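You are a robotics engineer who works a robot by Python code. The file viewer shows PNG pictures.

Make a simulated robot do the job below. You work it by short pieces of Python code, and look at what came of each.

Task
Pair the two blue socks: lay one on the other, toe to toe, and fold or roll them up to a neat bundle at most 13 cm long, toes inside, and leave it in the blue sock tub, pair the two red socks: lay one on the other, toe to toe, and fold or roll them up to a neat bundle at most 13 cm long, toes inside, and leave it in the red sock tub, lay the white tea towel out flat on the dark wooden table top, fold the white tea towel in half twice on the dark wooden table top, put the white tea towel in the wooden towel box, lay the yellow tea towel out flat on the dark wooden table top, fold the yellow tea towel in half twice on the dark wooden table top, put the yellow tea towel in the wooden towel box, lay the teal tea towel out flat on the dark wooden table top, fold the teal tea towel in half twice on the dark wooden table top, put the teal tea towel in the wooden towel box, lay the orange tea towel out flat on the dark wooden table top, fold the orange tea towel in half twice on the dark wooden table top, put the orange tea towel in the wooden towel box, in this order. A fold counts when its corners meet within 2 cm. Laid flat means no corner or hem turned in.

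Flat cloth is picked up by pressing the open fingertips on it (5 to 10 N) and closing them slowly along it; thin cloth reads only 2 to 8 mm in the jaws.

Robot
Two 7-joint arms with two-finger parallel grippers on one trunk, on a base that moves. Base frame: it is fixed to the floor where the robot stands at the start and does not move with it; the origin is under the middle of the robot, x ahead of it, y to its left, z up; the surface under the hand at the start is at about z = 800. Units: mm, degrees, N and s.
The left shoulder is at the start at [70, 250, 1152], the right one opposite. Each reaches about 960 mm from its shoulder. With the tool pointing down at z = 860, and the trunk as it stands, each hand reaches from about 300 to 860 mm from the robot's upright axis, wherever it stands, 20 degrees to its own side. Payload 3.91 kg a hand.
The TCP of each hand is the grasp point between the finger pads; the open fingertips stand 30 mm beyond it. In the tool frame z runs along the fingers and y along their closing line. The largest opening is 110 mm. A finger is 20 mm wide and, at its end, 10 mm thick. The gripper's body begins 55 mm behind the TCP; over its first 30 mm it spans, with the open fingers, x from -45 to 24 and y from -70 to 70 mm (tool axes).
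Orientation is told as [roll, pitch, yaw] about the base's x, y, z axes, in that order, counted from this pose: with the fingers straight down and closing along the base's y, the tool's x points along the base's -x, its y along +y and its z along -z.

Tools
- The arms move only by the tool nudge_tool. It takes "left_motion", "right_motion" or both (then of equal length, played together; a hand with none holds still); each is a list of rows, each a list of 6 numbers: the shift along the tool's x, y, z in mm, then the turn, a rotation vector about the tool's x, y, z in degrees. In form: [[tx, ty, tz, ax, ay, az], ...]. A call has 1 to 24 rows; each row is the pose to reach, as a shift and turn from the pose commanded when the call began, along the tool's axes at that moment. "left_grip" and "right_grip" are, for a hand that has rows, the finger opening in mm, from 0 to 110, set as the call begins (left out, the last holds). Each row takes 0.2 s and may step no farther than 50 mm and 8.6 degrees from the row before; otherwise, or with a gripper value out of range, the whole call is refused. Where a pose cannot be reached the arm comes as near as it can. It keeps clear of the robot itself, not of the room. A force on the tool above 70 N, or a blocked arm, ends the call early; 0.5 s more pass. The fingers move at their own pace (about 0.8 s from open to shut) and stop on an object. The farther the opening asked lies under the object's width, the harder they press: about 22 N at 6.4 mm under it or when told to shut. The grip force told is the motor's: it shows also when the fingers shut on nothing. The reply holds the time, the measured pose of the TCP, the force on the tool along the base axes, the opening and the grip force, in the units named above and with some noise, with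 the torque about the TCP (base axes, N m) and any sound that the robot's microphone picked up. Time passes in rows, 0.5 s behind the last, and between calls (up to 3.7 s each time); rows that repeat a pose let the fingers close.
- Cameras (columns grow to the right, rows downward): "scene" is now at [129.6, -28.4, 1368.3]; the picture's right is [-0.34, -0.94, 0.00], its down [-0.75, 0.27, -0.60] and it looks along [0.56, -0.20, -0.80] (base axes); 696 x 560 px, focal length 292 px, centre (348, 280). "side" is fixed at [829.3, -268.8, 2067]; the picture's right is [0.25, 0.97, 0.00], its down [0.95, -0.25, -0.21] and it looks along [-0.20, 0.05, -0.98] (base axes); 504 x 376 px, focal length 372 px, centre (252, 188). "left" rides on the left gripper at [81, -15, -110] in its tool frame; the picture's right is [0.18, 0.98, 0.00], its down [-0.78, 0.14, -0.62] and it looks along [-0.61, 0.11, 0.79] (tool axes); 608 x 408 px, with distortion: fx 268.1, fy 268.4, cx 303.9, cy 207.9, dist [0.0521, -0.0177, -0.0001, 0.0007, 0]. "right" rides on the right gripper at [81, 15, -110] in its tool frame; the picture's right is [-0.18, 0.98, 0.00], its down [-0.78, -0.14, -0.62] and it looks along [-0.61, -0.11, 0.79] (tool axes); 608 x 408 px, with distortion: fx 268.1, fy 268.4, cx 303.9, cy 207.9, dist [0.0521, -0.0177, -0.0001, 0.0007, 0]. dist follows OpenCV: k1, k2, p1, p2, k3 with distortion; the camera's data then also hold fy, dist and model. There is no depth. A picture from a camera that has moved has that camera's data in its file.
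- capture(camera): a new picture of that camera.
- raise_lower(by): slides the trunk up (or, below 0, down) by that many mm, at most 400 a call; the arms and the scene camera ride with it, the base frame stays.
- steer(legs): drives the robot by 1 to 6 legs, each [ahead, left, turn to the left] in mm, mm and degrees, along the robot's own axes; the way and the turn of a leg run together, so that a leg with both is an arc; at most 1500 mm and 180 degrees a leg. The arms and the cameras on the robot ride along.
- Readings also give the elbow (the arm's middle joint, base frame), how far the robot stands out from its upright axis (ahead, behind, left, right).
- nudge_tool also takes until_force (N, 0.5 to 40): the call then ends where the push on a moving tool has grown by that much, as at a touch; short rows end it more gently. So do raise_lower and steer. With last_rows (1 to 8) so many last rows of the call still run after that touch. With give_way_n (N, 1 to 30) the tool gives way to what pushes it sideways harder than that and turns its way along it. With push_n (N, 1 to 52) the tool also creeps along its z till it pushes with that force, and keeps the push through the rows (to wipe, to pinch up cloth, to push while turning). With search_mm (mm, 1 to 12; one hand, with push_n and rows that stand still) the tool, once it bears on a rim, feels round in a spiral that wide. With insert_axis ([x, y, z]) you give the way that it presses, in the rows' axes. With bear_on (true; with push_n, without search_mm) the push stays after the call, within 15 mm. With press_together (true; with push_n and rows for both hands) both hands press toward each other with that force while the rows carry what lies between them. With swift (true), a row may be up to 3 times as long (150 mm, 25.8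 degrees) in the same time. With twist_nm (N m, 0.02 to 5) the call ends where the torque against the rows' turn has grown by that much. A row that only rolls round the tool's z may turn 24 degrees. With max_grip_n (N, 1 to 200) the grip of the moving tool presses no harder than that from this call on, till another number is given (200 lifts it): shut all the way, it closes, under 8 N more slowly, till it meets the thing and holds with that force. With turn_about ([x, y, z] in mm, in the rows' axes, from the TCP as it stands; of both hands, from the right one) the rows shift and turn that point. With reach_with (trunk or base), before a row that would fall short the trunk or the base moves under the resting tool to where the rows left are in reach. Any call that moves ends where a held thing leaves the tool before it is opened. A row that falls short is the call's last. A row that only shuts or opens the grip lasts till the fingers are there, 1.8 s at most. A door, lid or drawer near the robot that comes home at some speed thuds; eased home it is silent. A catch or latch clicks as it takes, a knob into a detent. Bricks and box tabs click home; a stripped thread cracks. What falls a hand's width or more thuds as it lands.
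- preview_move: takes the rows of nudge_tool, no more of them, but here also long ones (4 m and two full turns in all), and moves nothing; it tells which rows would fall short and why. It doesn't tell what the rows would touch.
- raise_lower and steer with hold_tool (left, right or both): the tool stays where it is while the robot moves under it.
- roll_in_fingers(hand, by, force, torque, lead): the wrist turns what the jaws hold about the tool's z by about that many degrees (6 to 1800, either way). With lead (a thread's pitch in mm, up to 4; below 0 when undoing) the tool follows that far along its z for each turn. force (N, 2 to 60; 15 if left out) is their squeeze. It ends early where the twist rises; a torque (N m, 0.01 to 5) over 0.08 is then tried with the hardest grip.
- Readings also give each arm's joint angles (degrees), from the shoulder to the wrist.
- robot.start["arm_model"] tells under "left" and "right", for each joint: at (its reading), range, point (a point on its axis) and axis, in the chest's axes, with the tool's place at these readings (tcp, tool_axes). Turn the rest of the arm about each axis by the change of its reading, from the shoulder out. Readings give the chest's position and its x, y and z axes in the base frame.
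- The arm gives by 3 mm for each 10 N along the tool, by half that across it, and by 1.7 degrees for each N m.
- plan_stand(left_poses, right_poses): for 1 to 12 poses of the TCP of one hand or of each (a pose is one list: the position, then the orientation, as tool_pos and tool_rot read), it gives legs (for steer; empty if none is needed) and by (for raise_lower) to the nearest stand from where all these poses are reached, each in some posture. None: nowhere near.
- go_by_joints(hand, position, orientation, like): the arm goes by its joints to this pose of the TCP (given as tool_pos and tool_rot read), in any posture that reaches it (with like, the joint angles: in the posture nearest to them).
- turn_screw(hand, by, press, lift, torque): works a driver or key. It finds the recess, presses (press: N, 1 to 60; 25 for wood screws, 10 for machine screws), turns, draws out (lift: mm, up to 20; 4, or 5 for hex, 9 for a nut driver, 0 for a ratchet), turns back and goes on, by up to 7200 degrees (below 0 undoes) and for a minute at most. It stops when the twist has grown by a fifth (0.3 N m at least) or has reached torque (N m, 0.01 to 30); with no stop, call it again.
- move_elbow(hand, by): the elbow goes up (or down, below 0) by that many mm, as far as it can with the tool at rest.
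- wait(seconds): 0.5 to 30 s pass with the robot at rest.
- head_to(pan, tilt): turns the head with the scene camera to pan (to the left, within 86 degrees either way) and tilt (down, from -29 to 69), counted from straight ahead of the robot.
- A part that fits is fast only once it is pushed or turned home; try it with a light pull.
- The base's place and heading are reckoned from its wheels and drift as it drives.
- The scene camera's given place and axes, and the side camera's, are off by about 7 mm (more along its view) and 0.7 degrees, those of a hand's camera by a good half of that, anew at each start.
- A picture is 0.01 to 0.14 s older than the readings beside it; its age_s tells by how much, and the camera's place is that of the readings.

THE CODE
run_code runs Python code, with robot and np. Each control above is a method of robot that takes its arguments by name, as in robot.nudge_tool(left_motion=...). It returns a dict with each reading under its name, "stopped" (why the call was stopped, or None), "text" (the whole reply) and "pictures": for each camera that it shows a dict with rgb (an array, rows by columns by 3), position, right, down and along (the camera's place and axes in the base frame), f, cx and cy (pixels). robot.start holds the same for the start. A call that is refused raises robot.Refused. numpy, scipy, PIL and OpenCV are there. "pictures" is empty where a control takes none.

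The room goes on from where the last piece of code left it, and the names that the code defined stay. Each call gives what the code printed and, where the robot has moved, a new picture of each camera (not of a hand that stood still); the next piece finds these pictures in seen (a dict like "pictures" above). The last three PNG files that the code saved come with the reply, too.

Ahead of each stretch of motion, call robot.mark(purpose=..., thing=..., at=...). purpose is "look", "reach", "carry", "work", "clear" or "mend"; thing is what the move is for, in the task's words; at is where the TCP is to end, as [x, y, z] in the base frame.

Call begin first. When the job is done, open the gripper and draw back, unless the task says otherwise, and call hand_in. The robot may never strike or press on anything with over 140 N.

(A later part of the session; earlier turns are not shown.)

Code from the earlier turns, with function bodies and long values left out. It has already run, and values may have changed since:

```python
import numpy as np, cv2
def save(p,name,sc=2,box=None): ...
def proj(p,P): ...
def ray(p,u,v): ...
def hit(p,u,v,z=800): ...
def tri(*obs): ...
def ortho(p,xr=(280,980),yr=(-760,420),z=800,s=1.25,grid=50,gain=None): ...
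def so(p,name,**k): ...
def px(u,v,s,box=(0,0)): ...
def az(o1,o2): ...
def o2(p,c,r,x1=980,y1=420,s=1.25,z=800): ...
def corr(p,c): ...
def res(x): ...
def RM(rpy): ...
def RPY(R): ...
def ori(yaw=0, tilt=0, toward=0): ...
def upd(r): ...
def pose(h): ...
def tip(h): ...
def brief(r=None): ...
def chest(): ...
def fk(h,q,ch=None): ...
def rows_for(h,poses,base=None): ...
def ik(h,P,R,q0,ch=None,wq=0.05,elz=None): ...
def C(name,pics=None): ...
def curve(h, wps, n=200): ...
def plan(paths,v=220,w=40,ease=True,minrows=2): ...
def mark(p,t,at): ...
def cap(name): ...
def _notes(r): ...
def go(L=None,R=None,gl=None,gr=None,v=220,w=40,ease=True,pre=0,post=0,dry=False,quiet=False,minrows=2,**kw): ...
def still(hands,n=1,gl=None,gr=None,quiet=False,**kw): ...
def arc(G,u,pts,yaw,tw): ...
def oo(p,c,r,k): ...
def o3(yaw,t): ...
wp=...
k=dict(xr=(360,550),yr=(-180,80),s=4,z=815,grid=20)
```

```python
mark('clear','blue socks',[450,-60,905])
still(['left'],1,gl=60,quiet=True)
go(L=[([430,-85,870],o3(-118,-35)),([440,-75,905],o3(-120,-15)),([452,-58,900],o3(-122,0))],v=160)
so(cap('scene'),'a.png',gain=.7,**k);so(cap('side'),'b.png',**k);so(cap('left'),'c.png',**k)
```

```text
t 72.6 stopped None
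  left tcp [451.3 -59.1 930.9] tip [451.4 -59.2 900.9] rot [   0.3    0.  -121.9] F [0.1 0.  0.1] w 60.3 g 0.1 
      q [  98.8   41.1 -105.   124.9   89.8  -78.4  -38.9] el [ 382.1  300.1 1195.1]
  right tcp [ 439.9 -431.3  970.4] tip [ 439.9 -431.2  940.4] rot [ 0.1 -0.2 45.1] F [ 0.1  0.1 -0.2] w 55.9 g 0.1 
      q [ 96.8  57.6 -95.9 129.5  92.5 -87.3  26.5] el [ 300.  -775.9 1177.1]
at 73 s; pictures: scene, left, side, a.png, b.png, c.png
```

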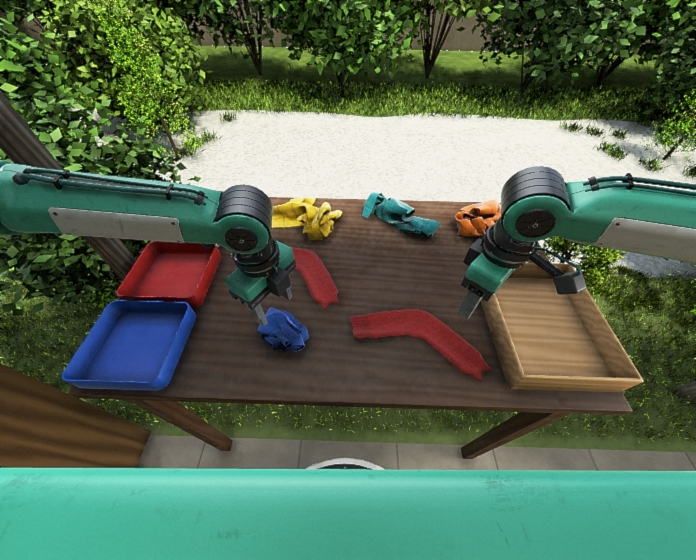

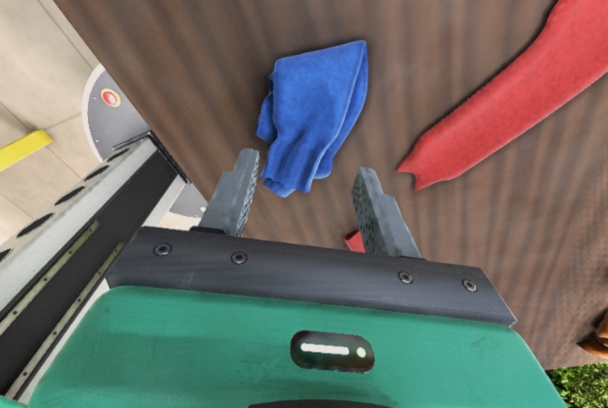

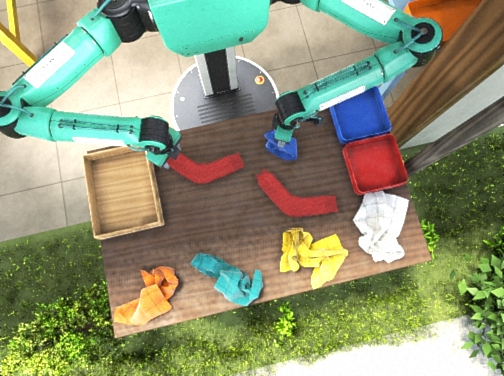

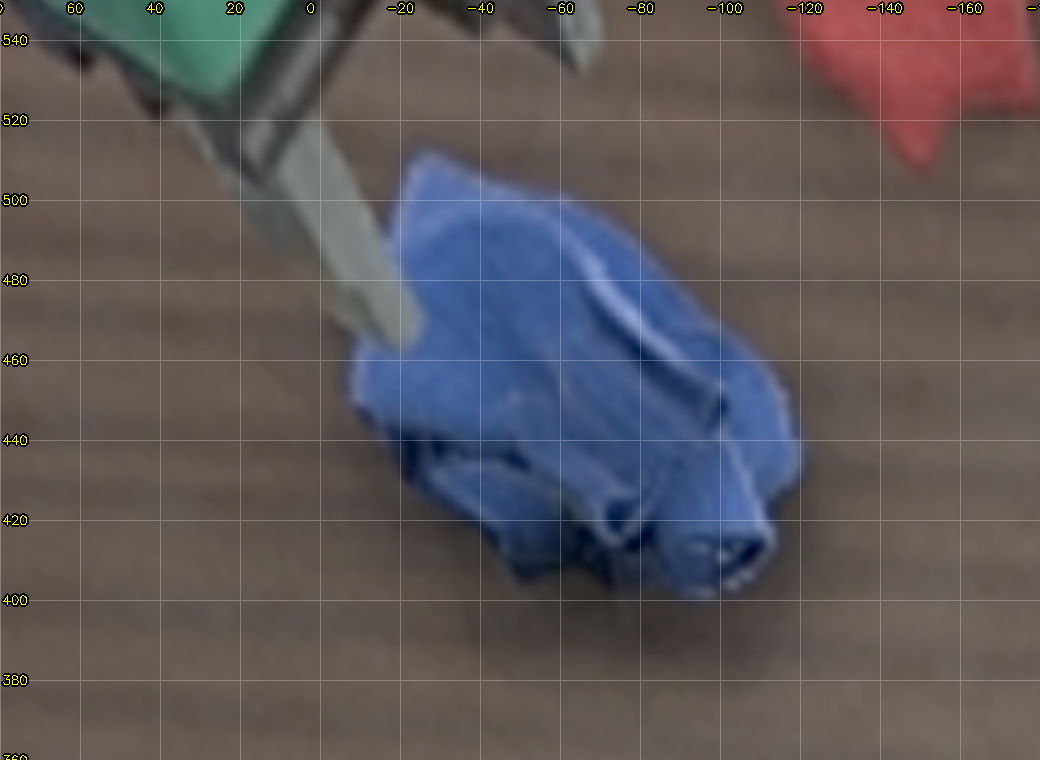

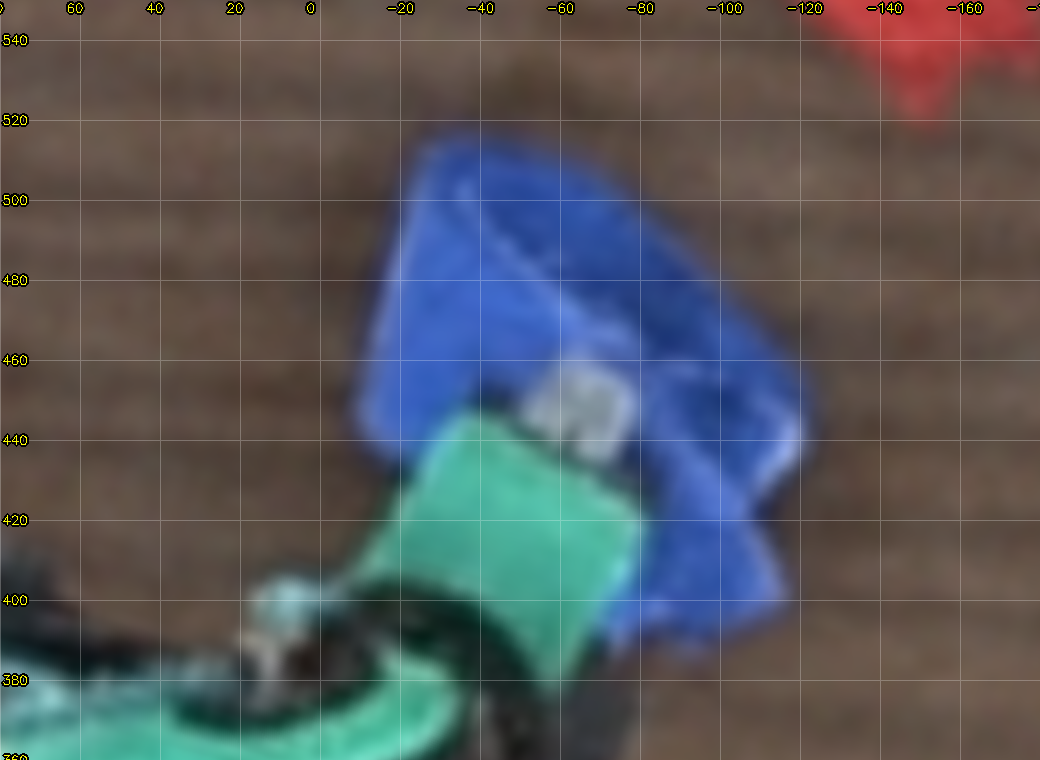

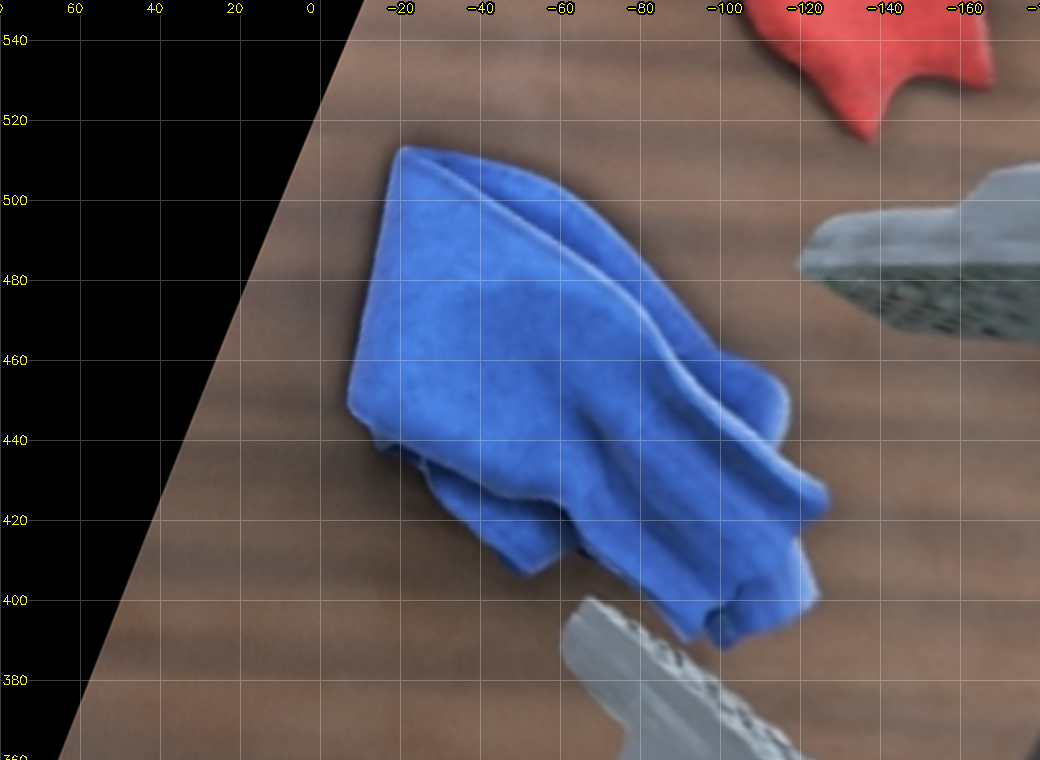

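```python
pl,ps,pd,pr=cap('left'),cap('scene'),cap('side'),cap('right')
save(ps,'a.png',12,(250,295,320,360));save(pr,'b.png',6,(440,190,608,320));save(pl,'c.png',5,(230,30,400,210))
for a,b,c in[((818,598),(770,545),(785,600)),((828,495),(725,410),None),((690,638),(615,545),None)]:
    ob=[(pl,*oo(pl,*a,k)),(ps,*oo(ps,*b,k))]+([(pd,*oo(pd,*c,k))] if c else [])
    print(tri(*ob))
```

```text
(array([ 405.6, -116.2,  829.7]), [0.7967906643600903, 1.438594440634123, 1.9895770038859444])
(array([ 432.3, -107.3,  844. ]), [1.3560904213452791, 1.3560904213452982])
(array([400.7, -79.7, 841. ]), [0.037932192140717066, 0.037932192140691746])
at 73 s; pictures: a.png, b.png, c.png
```

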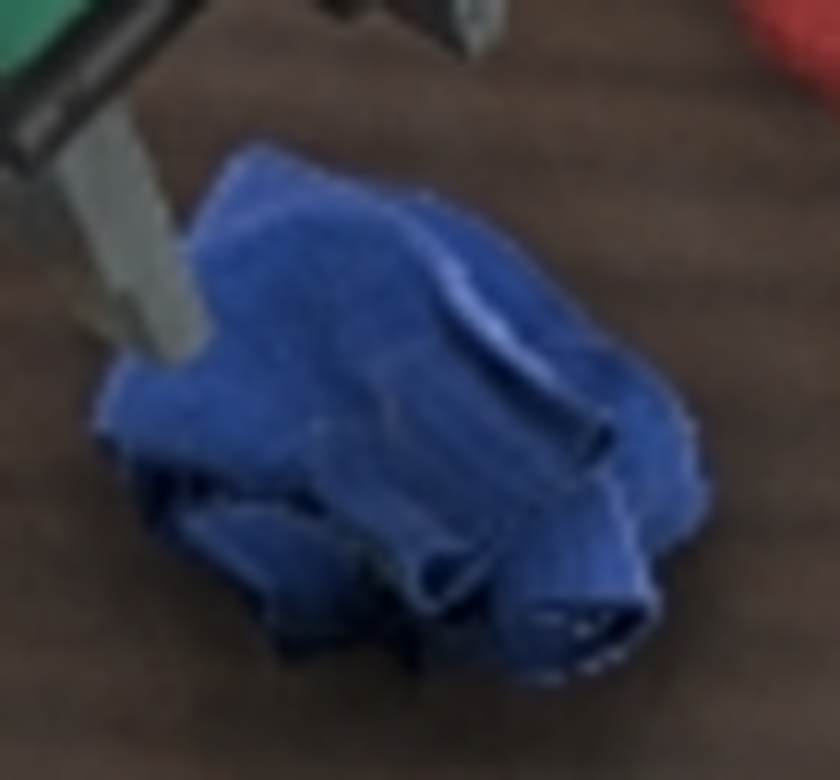

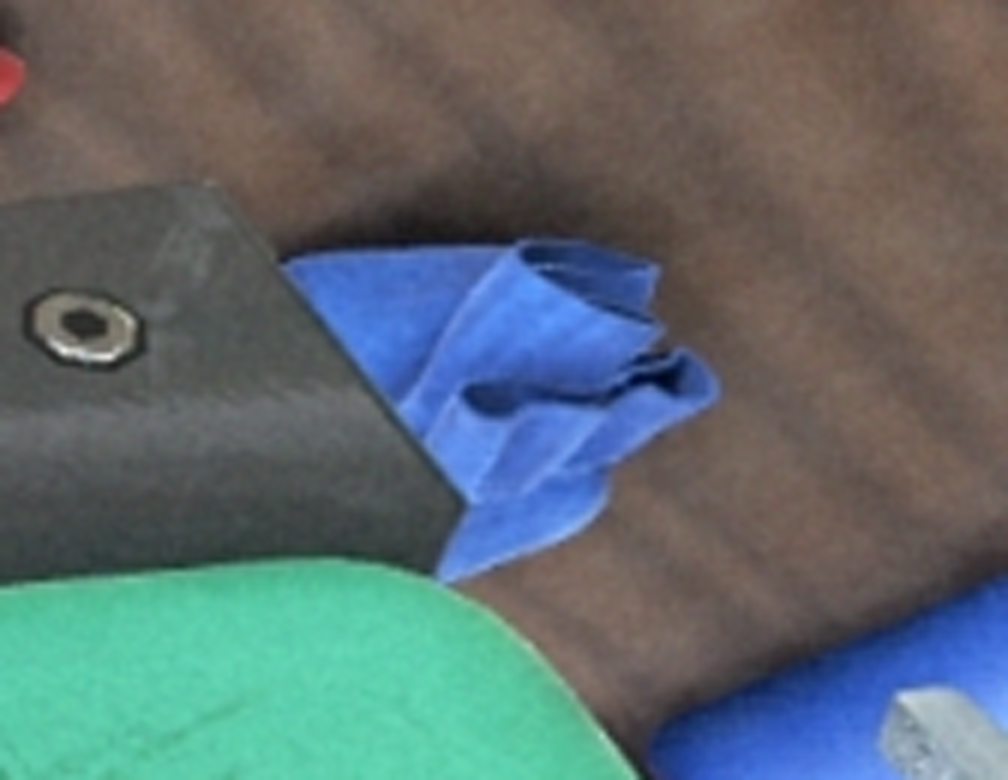

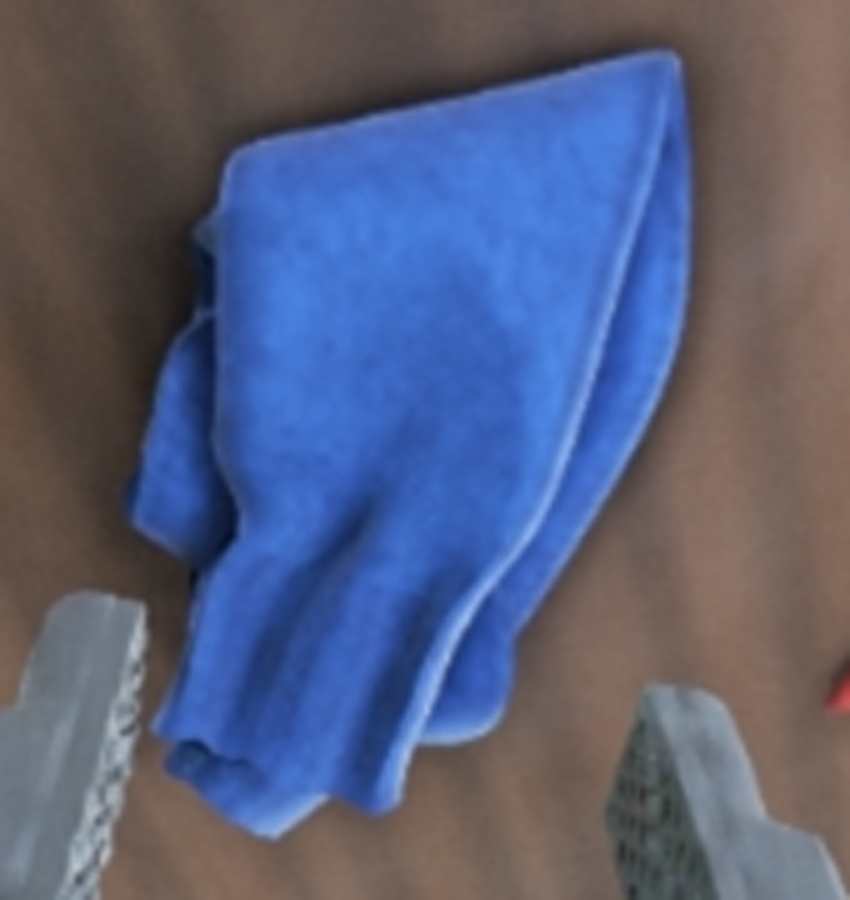

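```python
mark('mend','blue socks',[421,-87,825])
go(L=[([428,-82,865],o3(-127,-14)),([421,-87,825],o3(-128,-20))],gl=66,v=130,quiet=True)
still(['left'],1,gl=0)
save(cap('left'),'c.png',3,(180,60,440,260))
```

```text
t 75.5 stopped None
  left tcp [414.8 -94.9 853.1] tip [421.  -86.8 824.9] rot [  -0.4   19.9 -128.5] F [ 0.3  0.2 -0.3] w 6.2 g 21.7 
      q [  95.1   22.7 -115.8  127.4   71.5  -86.9  -21.1] el [ 446.   189.  1173.8]
  right tcp [ 439.8 -431.7  970.3] tip [ 439.8 -431.6  940.3] rot [ 0.1 -0.2 45. ] F [-0.1  0.2 -0.3] w 55.9 g 0.2 
      q [ 97.1  57.7 -95.7 129.5  92.9 -87.6  26.5] el [ 300.  -775.9 1175.1]
at 76 s; pictures: scene, left, side, c.png
```

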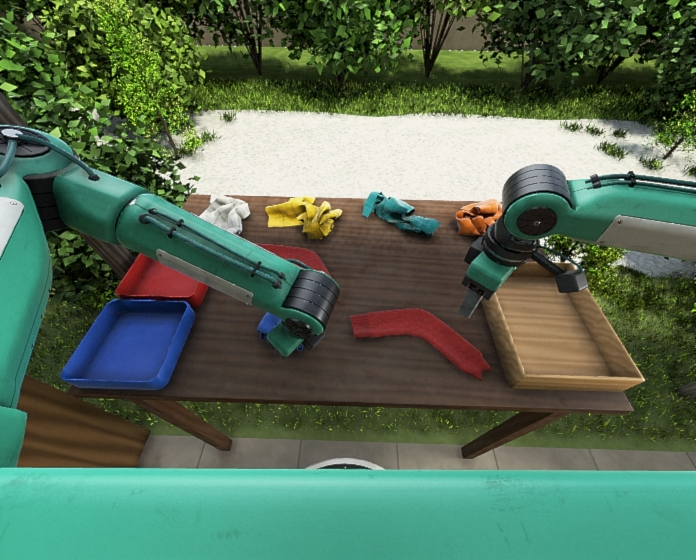

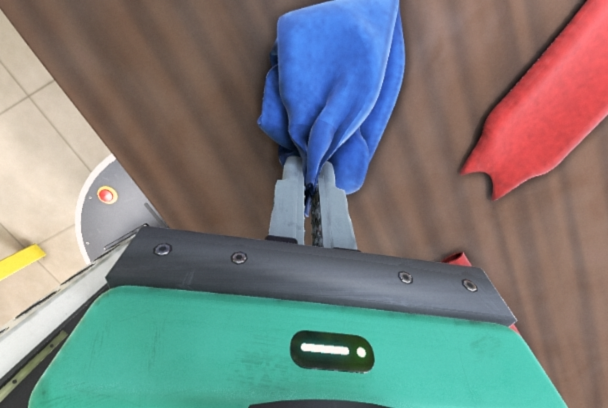

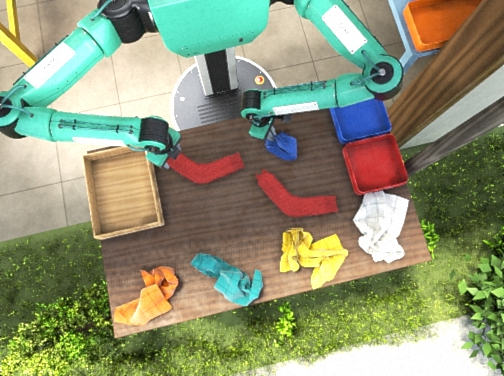

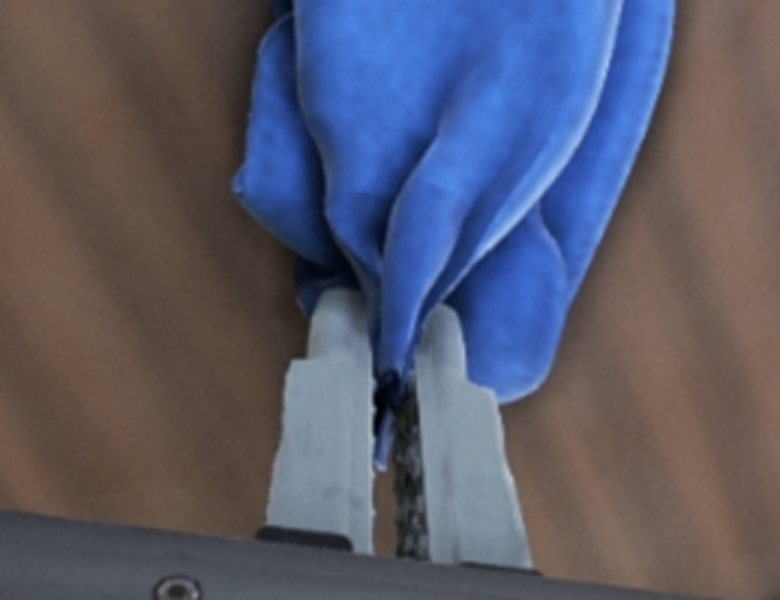

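```python
mark('mend','blue socks',[474,62,828])
go(L=[([432,-70,862],o3(-122,-10)),([455,-22,892],o3(-108,8)),([470,30,875],o3(-95,22)),([474,62,828],o3(-89,30))],
   R=[([440,-400,940],None),([442,-330,935],ori(50)),([445,-230,920],ori(56)),([448,-150,900],o3(60,10))],gr=70,v=170)
k=dict(xr=(360,550),yr=(-160,120),s=4,z=815,grid=20)
so(cap('scene'),'a.png',gain=.7,**k);so(cap('side'),'b.png',**k);so(cap('right'),'c.png',**k)
```

```text
t 78.8 stopped None
  left tcp [473.   77.9 853.5] tip [473.4  62.9 827.5] rot [  0.3 -29.9 -89.1] F [-0.7  0.4  0.7] w 6.0 g 22.2 
      q [  83.8   70.9 -104.2  117.5  102.3  -52.   -51.8] el [ 219.   422.8 1131.2]
  right tcp [ 444.9 -152.6  929.2] tip [ 447.5 -148.2  899.6] rot [-0.1 -9.9 60. ] F [0.2 0.3 0.1] w 69.7 g 0.0 
      q [ 90.   17.5 -95.3 115.7  81.2 -77.6  39.3] el [ 458.  -549.8 1150. ]
at 79 s; pictures: scene, right, left, side, a.png, b.png, c.png
```

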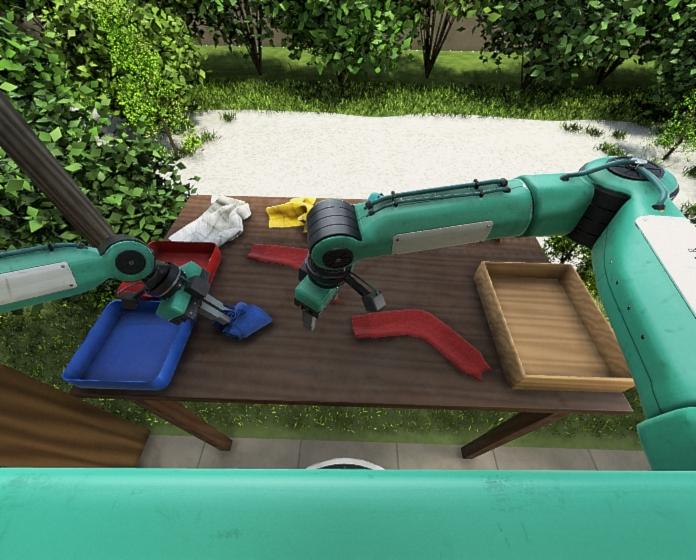

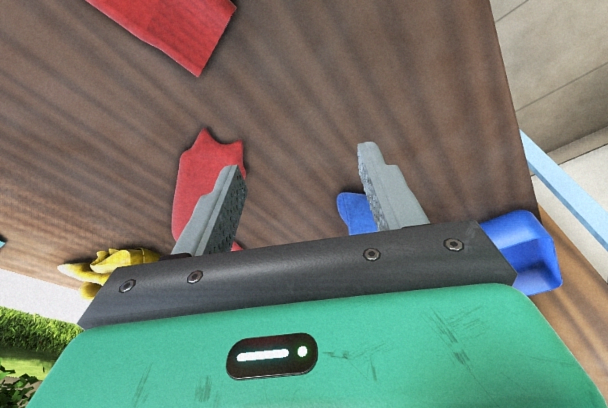

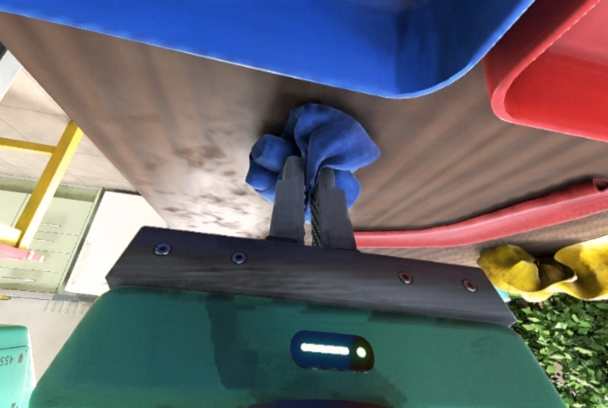

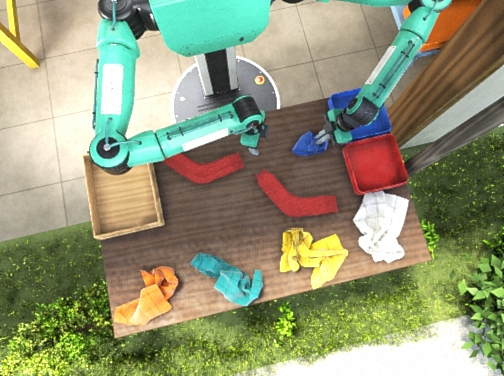

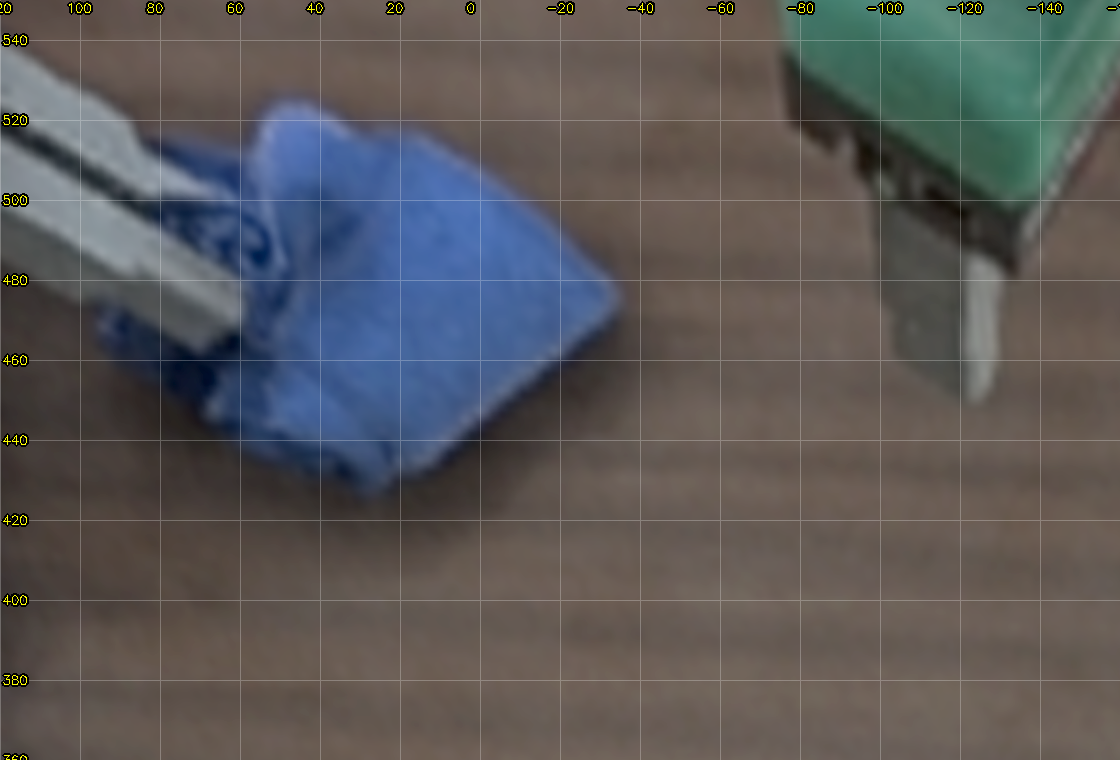

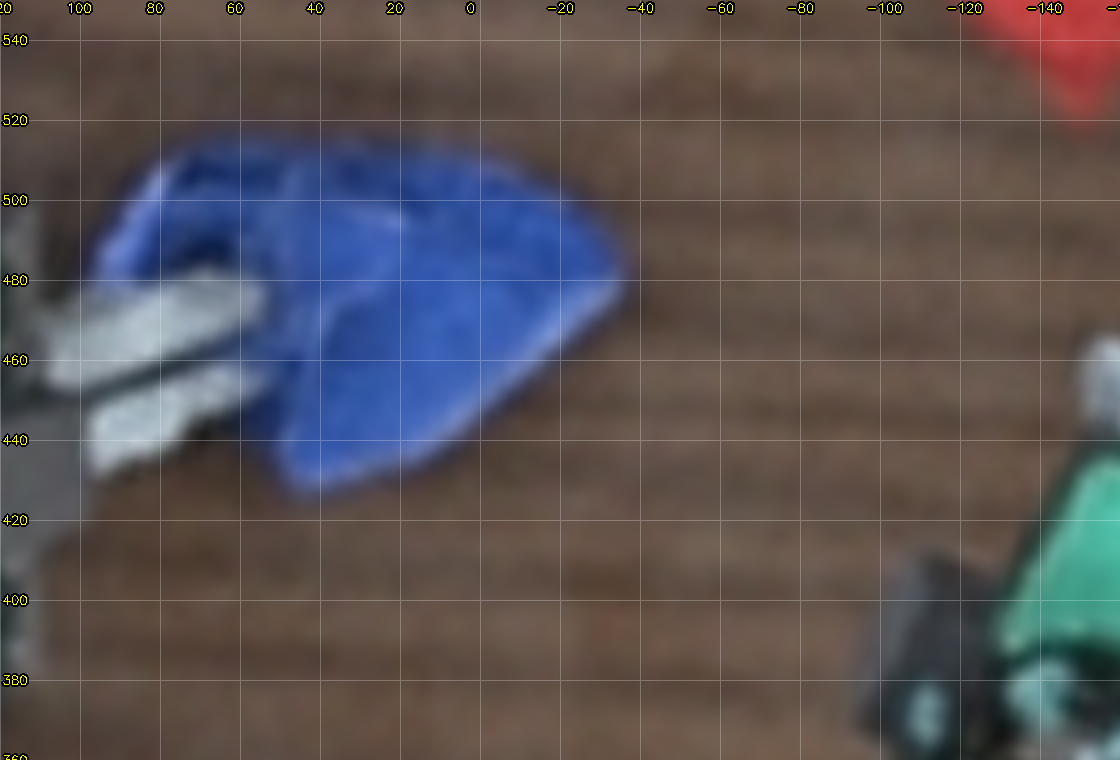

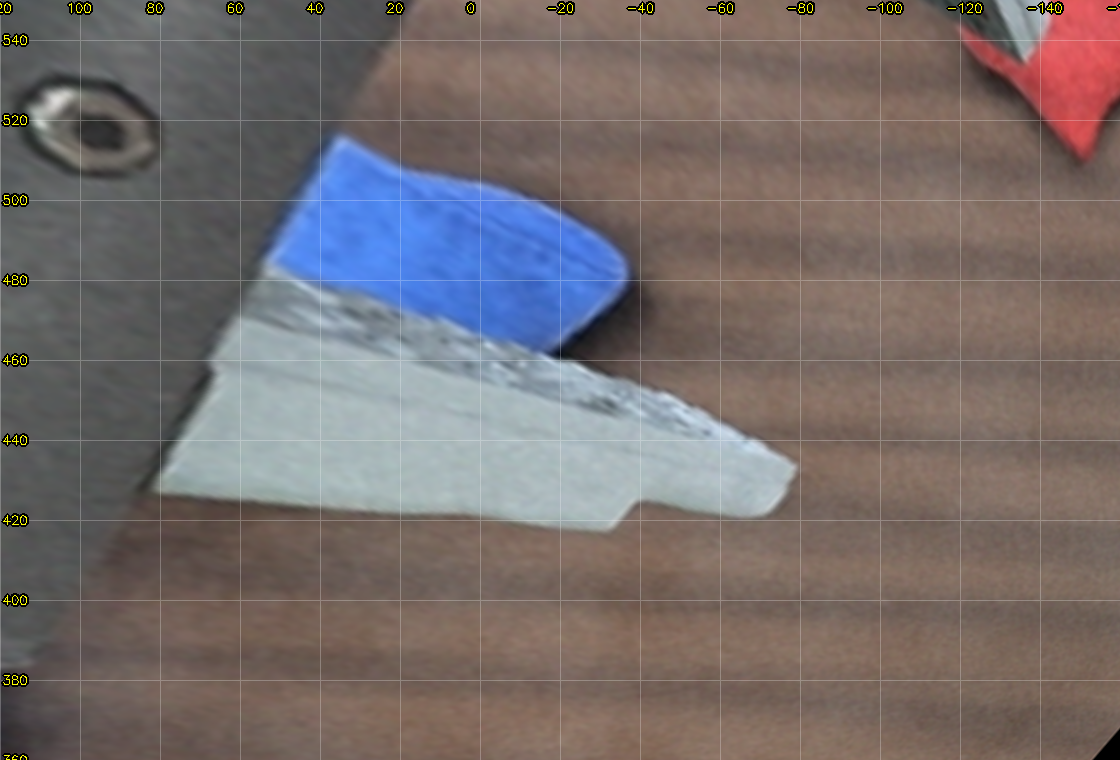

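```python
pl,ps,pd,pr=cap('left'),cap('scene'),cap('side'),cap('right')
def gam(im,g=.65): return np.clip(255*(im/255.)**g,0,255).astype(np.uint8)
def avg(name,n=4):
    ps=[cap(name) for _ in range(n)];p=dict(ps[-1]);p['rgb']=np.mean([q['rgb'] for q in ps],0).round().astype(np.uint8);return p
ps=avg('scene');pd=avg('side')
save(gam(ps['rgb']),'a.png',12,(200,285,285,350));save(gam(pd['rgb']),'b.png',16,(285,120,345,165));save(gam(pl['rgb']),'c.png',6,(230,90,400,250))
```

```text
at 79 s; pictures: a.png, b.png, c.png
```

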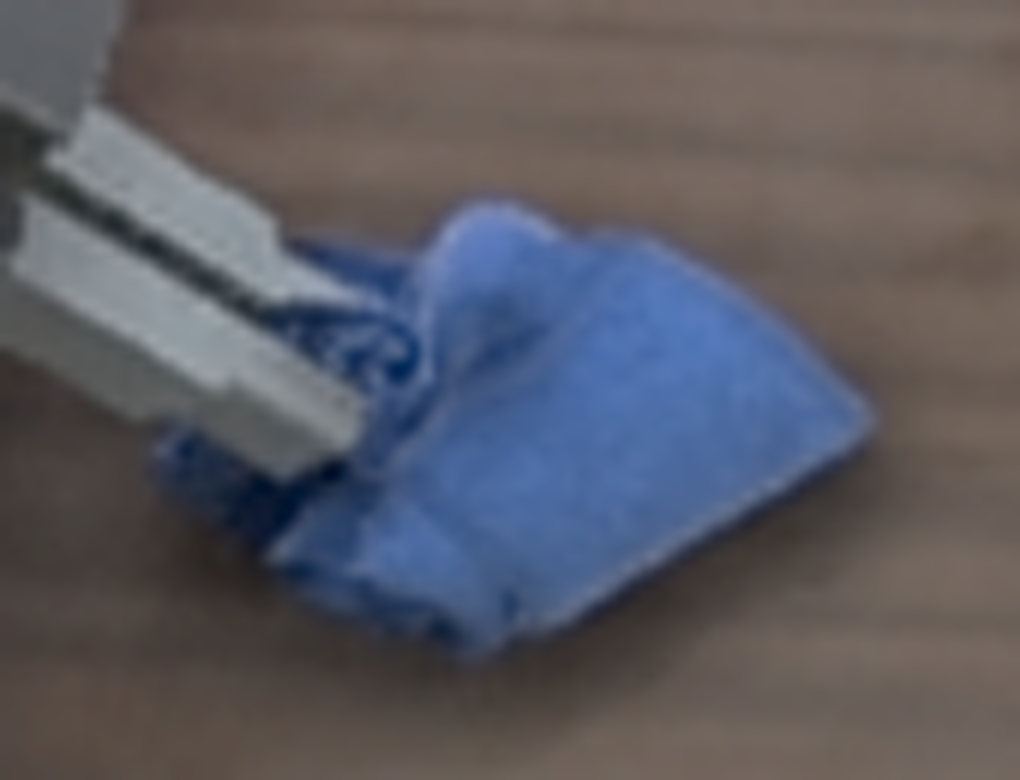

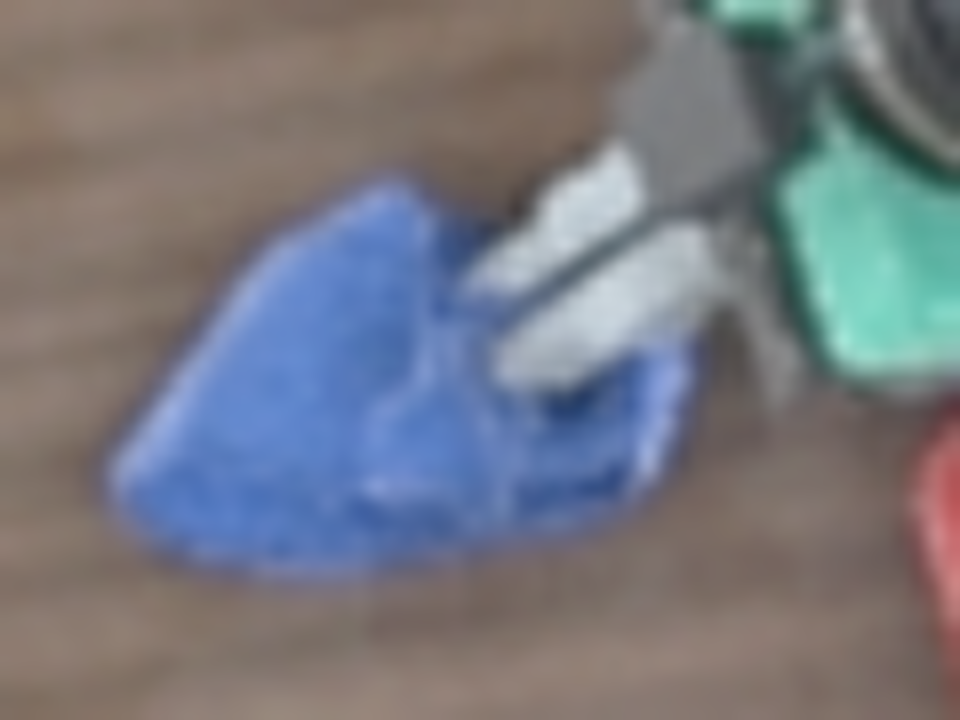

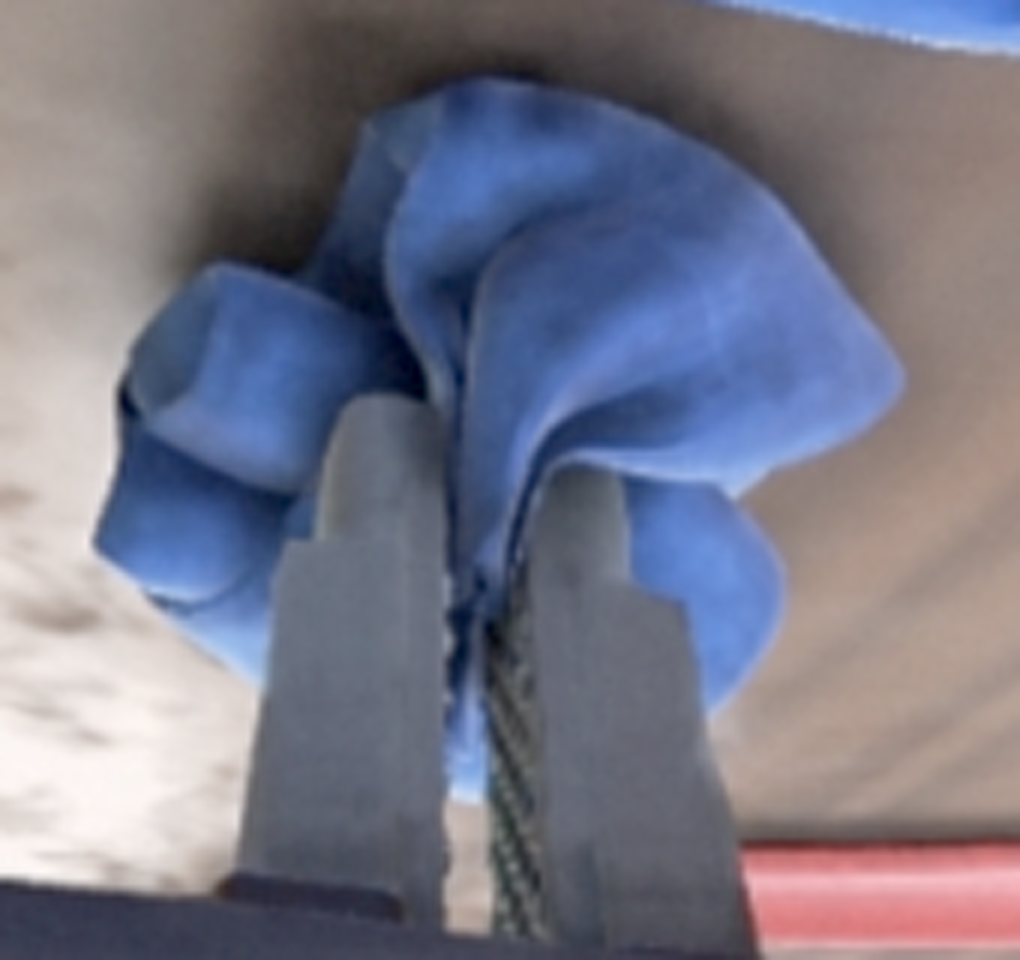

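```python
mark('mend','blue socks',[470,25,838])
go(L=[([473,48,840],o3(-92,15)),([468,24,840],o3(-100,-8))],v=80)
k=dict(xr=(380,560),yr=(-80,130),s=5,z=815,grid=20)
so(avg('scene'),'a.png',gain=.65,**k);so(avg('side'),'b.png',gain=.7,**k);save(gam(cap('left')['rgb']),'c.png',5,(210,50,420,250))
```

```text
t 80.5 stopped None
  left tcp [467.3  20.8 870.5] tip [468.   24.7 840.8] rot [  0.    7.6 -99.5] F [ 0.1  0.2 -0.5] w 6.0 g 21.5 
      q [  94.6   47.6 -110.8  123.1   79.6  -80.7  -22.7] el [ 354.2  334.2 1167. ]
  right tcp [ 444.8 -152.5  929.3] tip [ 447.4 -148.1  899.7] rot [-0.1 -9.8 60. ] F [ 0.3 -0.1 -0.1] w 69.7 g 0.0 
      q [ 90.   17.4 -95.3 115.7  81.2 -77.6  39.4] el [ 458.  -548.9 1150. ]
at 81 s; pictures: scene, left, side, a.png, b.png, c.png
```

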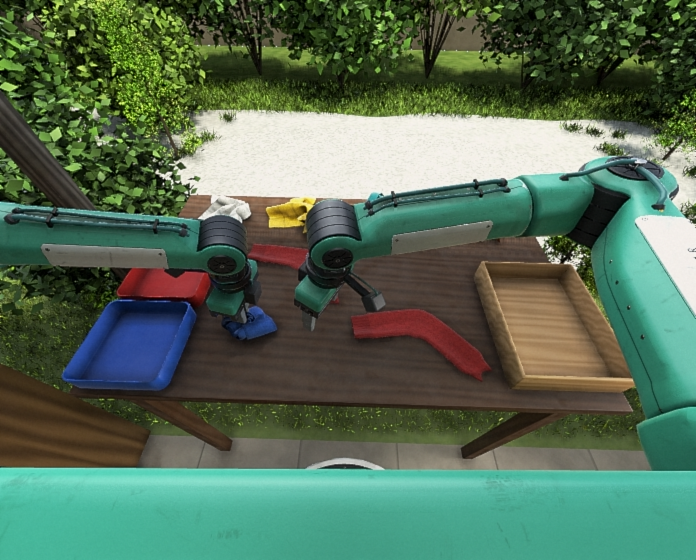

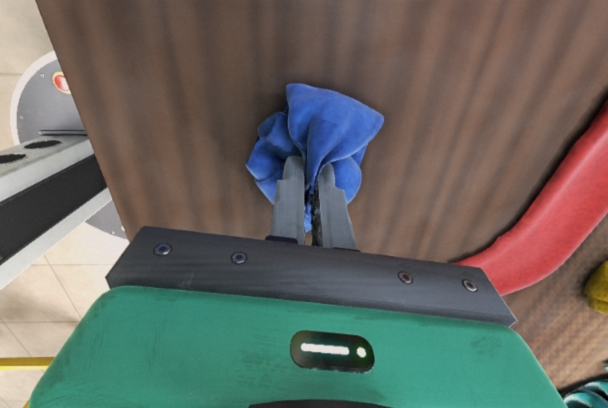

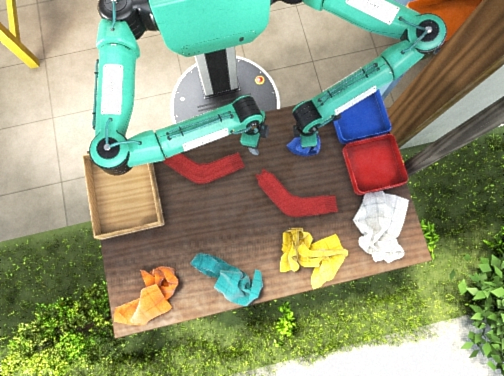

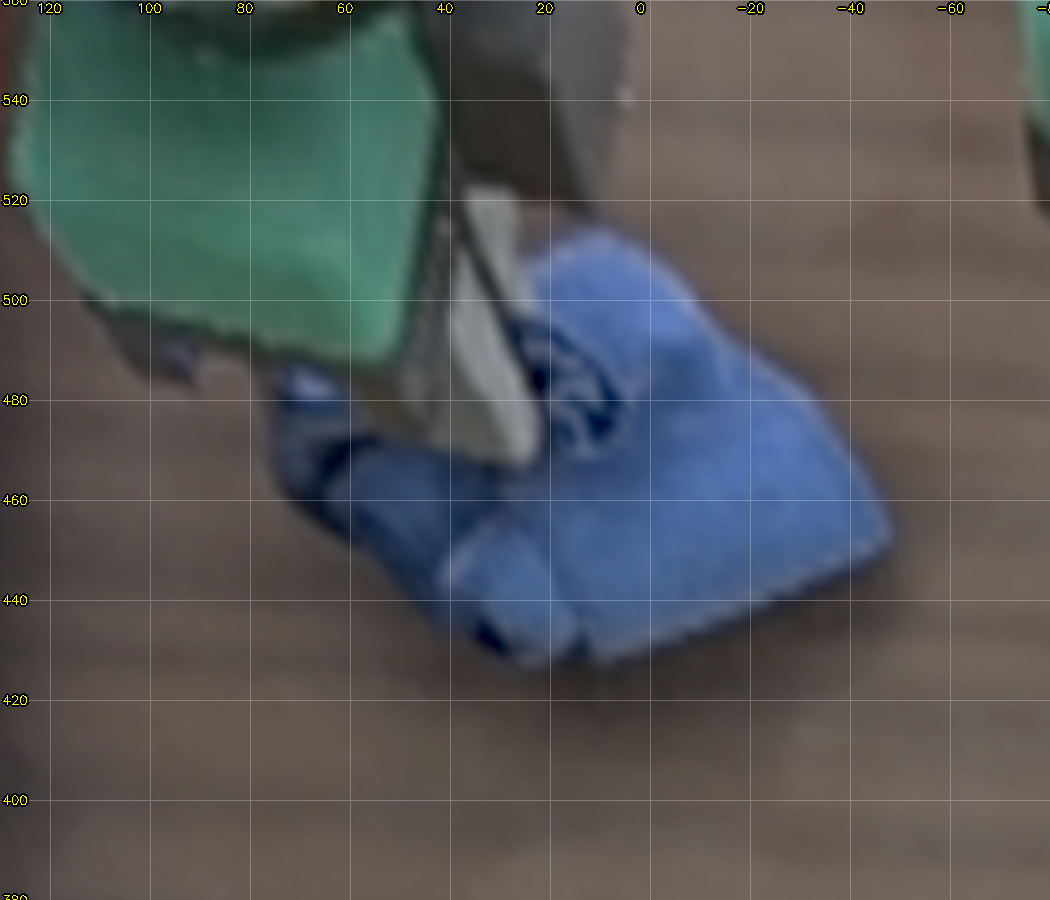

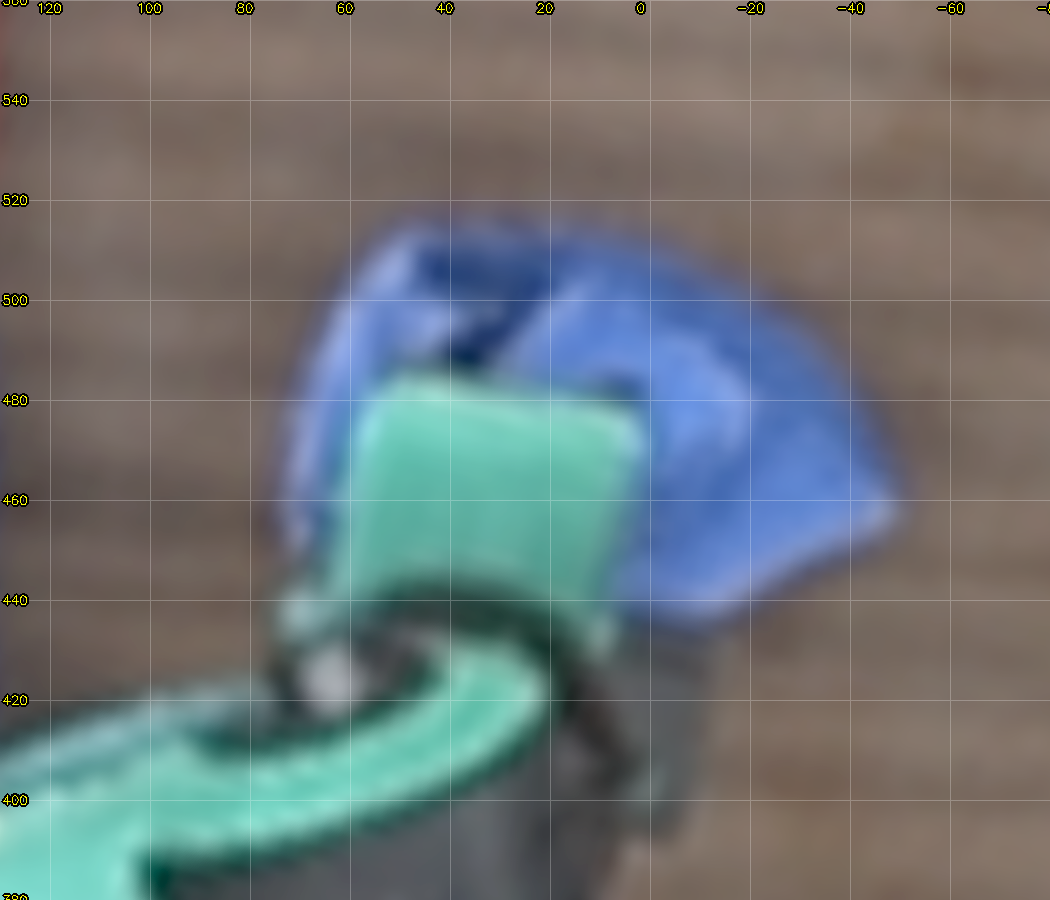

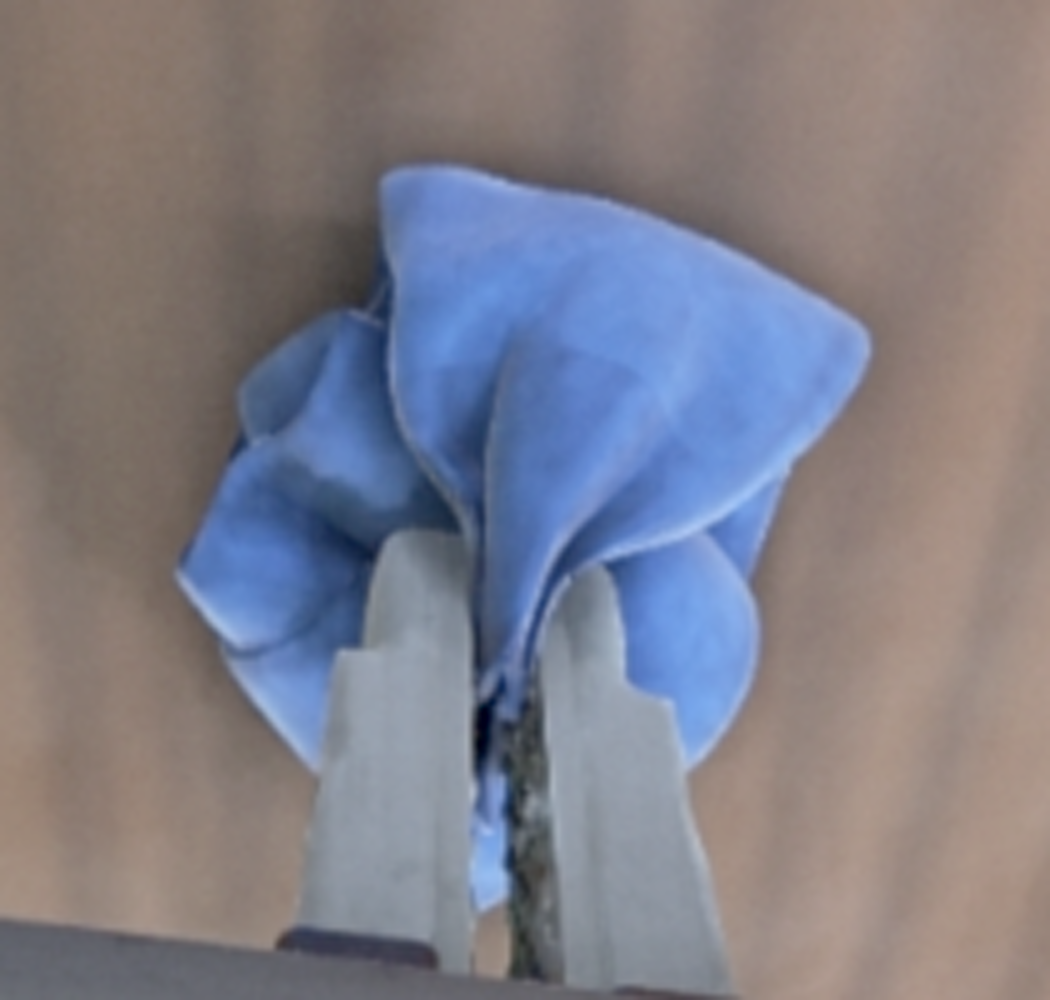

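```python
mark('clear','blue socks',[470,40,905])
still(['left'],1,gl=56,quiet=True)
go(L=[([470,45,905],o3(-98,5))],v=120)
k=dict(xr=(370,560),yr=(-110,130),s=5,z=815,grid=20)
so(avg('scene'),'a.png',gain=.65,**k);so(avg('side'),'b.png',gain=.7,**k);save(gam(cap('left')['rgb']),'c.png',4,(190,20,440,260))
```

```text
t 82.7 stopped None
  left tcp [469.9  47.8 934.3] tip [469.7  45.1 904.4] rot [  0.3  -5.2 -97.8] F [-0.3  0.  -0.3] w 56.4 g 0.1 
      q [  98.9   59.1 -105.1  124.    92.   -76.7  -33.8] el [ 291.   385.  1181.9]
  right tcp [ 445.  -152.7  929.1] tip [ 447.6 -148.3  899.5] rot [-0.1 -9.8 60. ] F [ 0.2 -0.1 -0.2] w 69.7 g 0.0 
      q [ 89.9  17.4 -95.4 115.7  81.  -77.5  39.3] el [ 457.9 -550.2 1150.9]
at 83 s; pictures: scene, left, side, a.png, b.png, c.png
```

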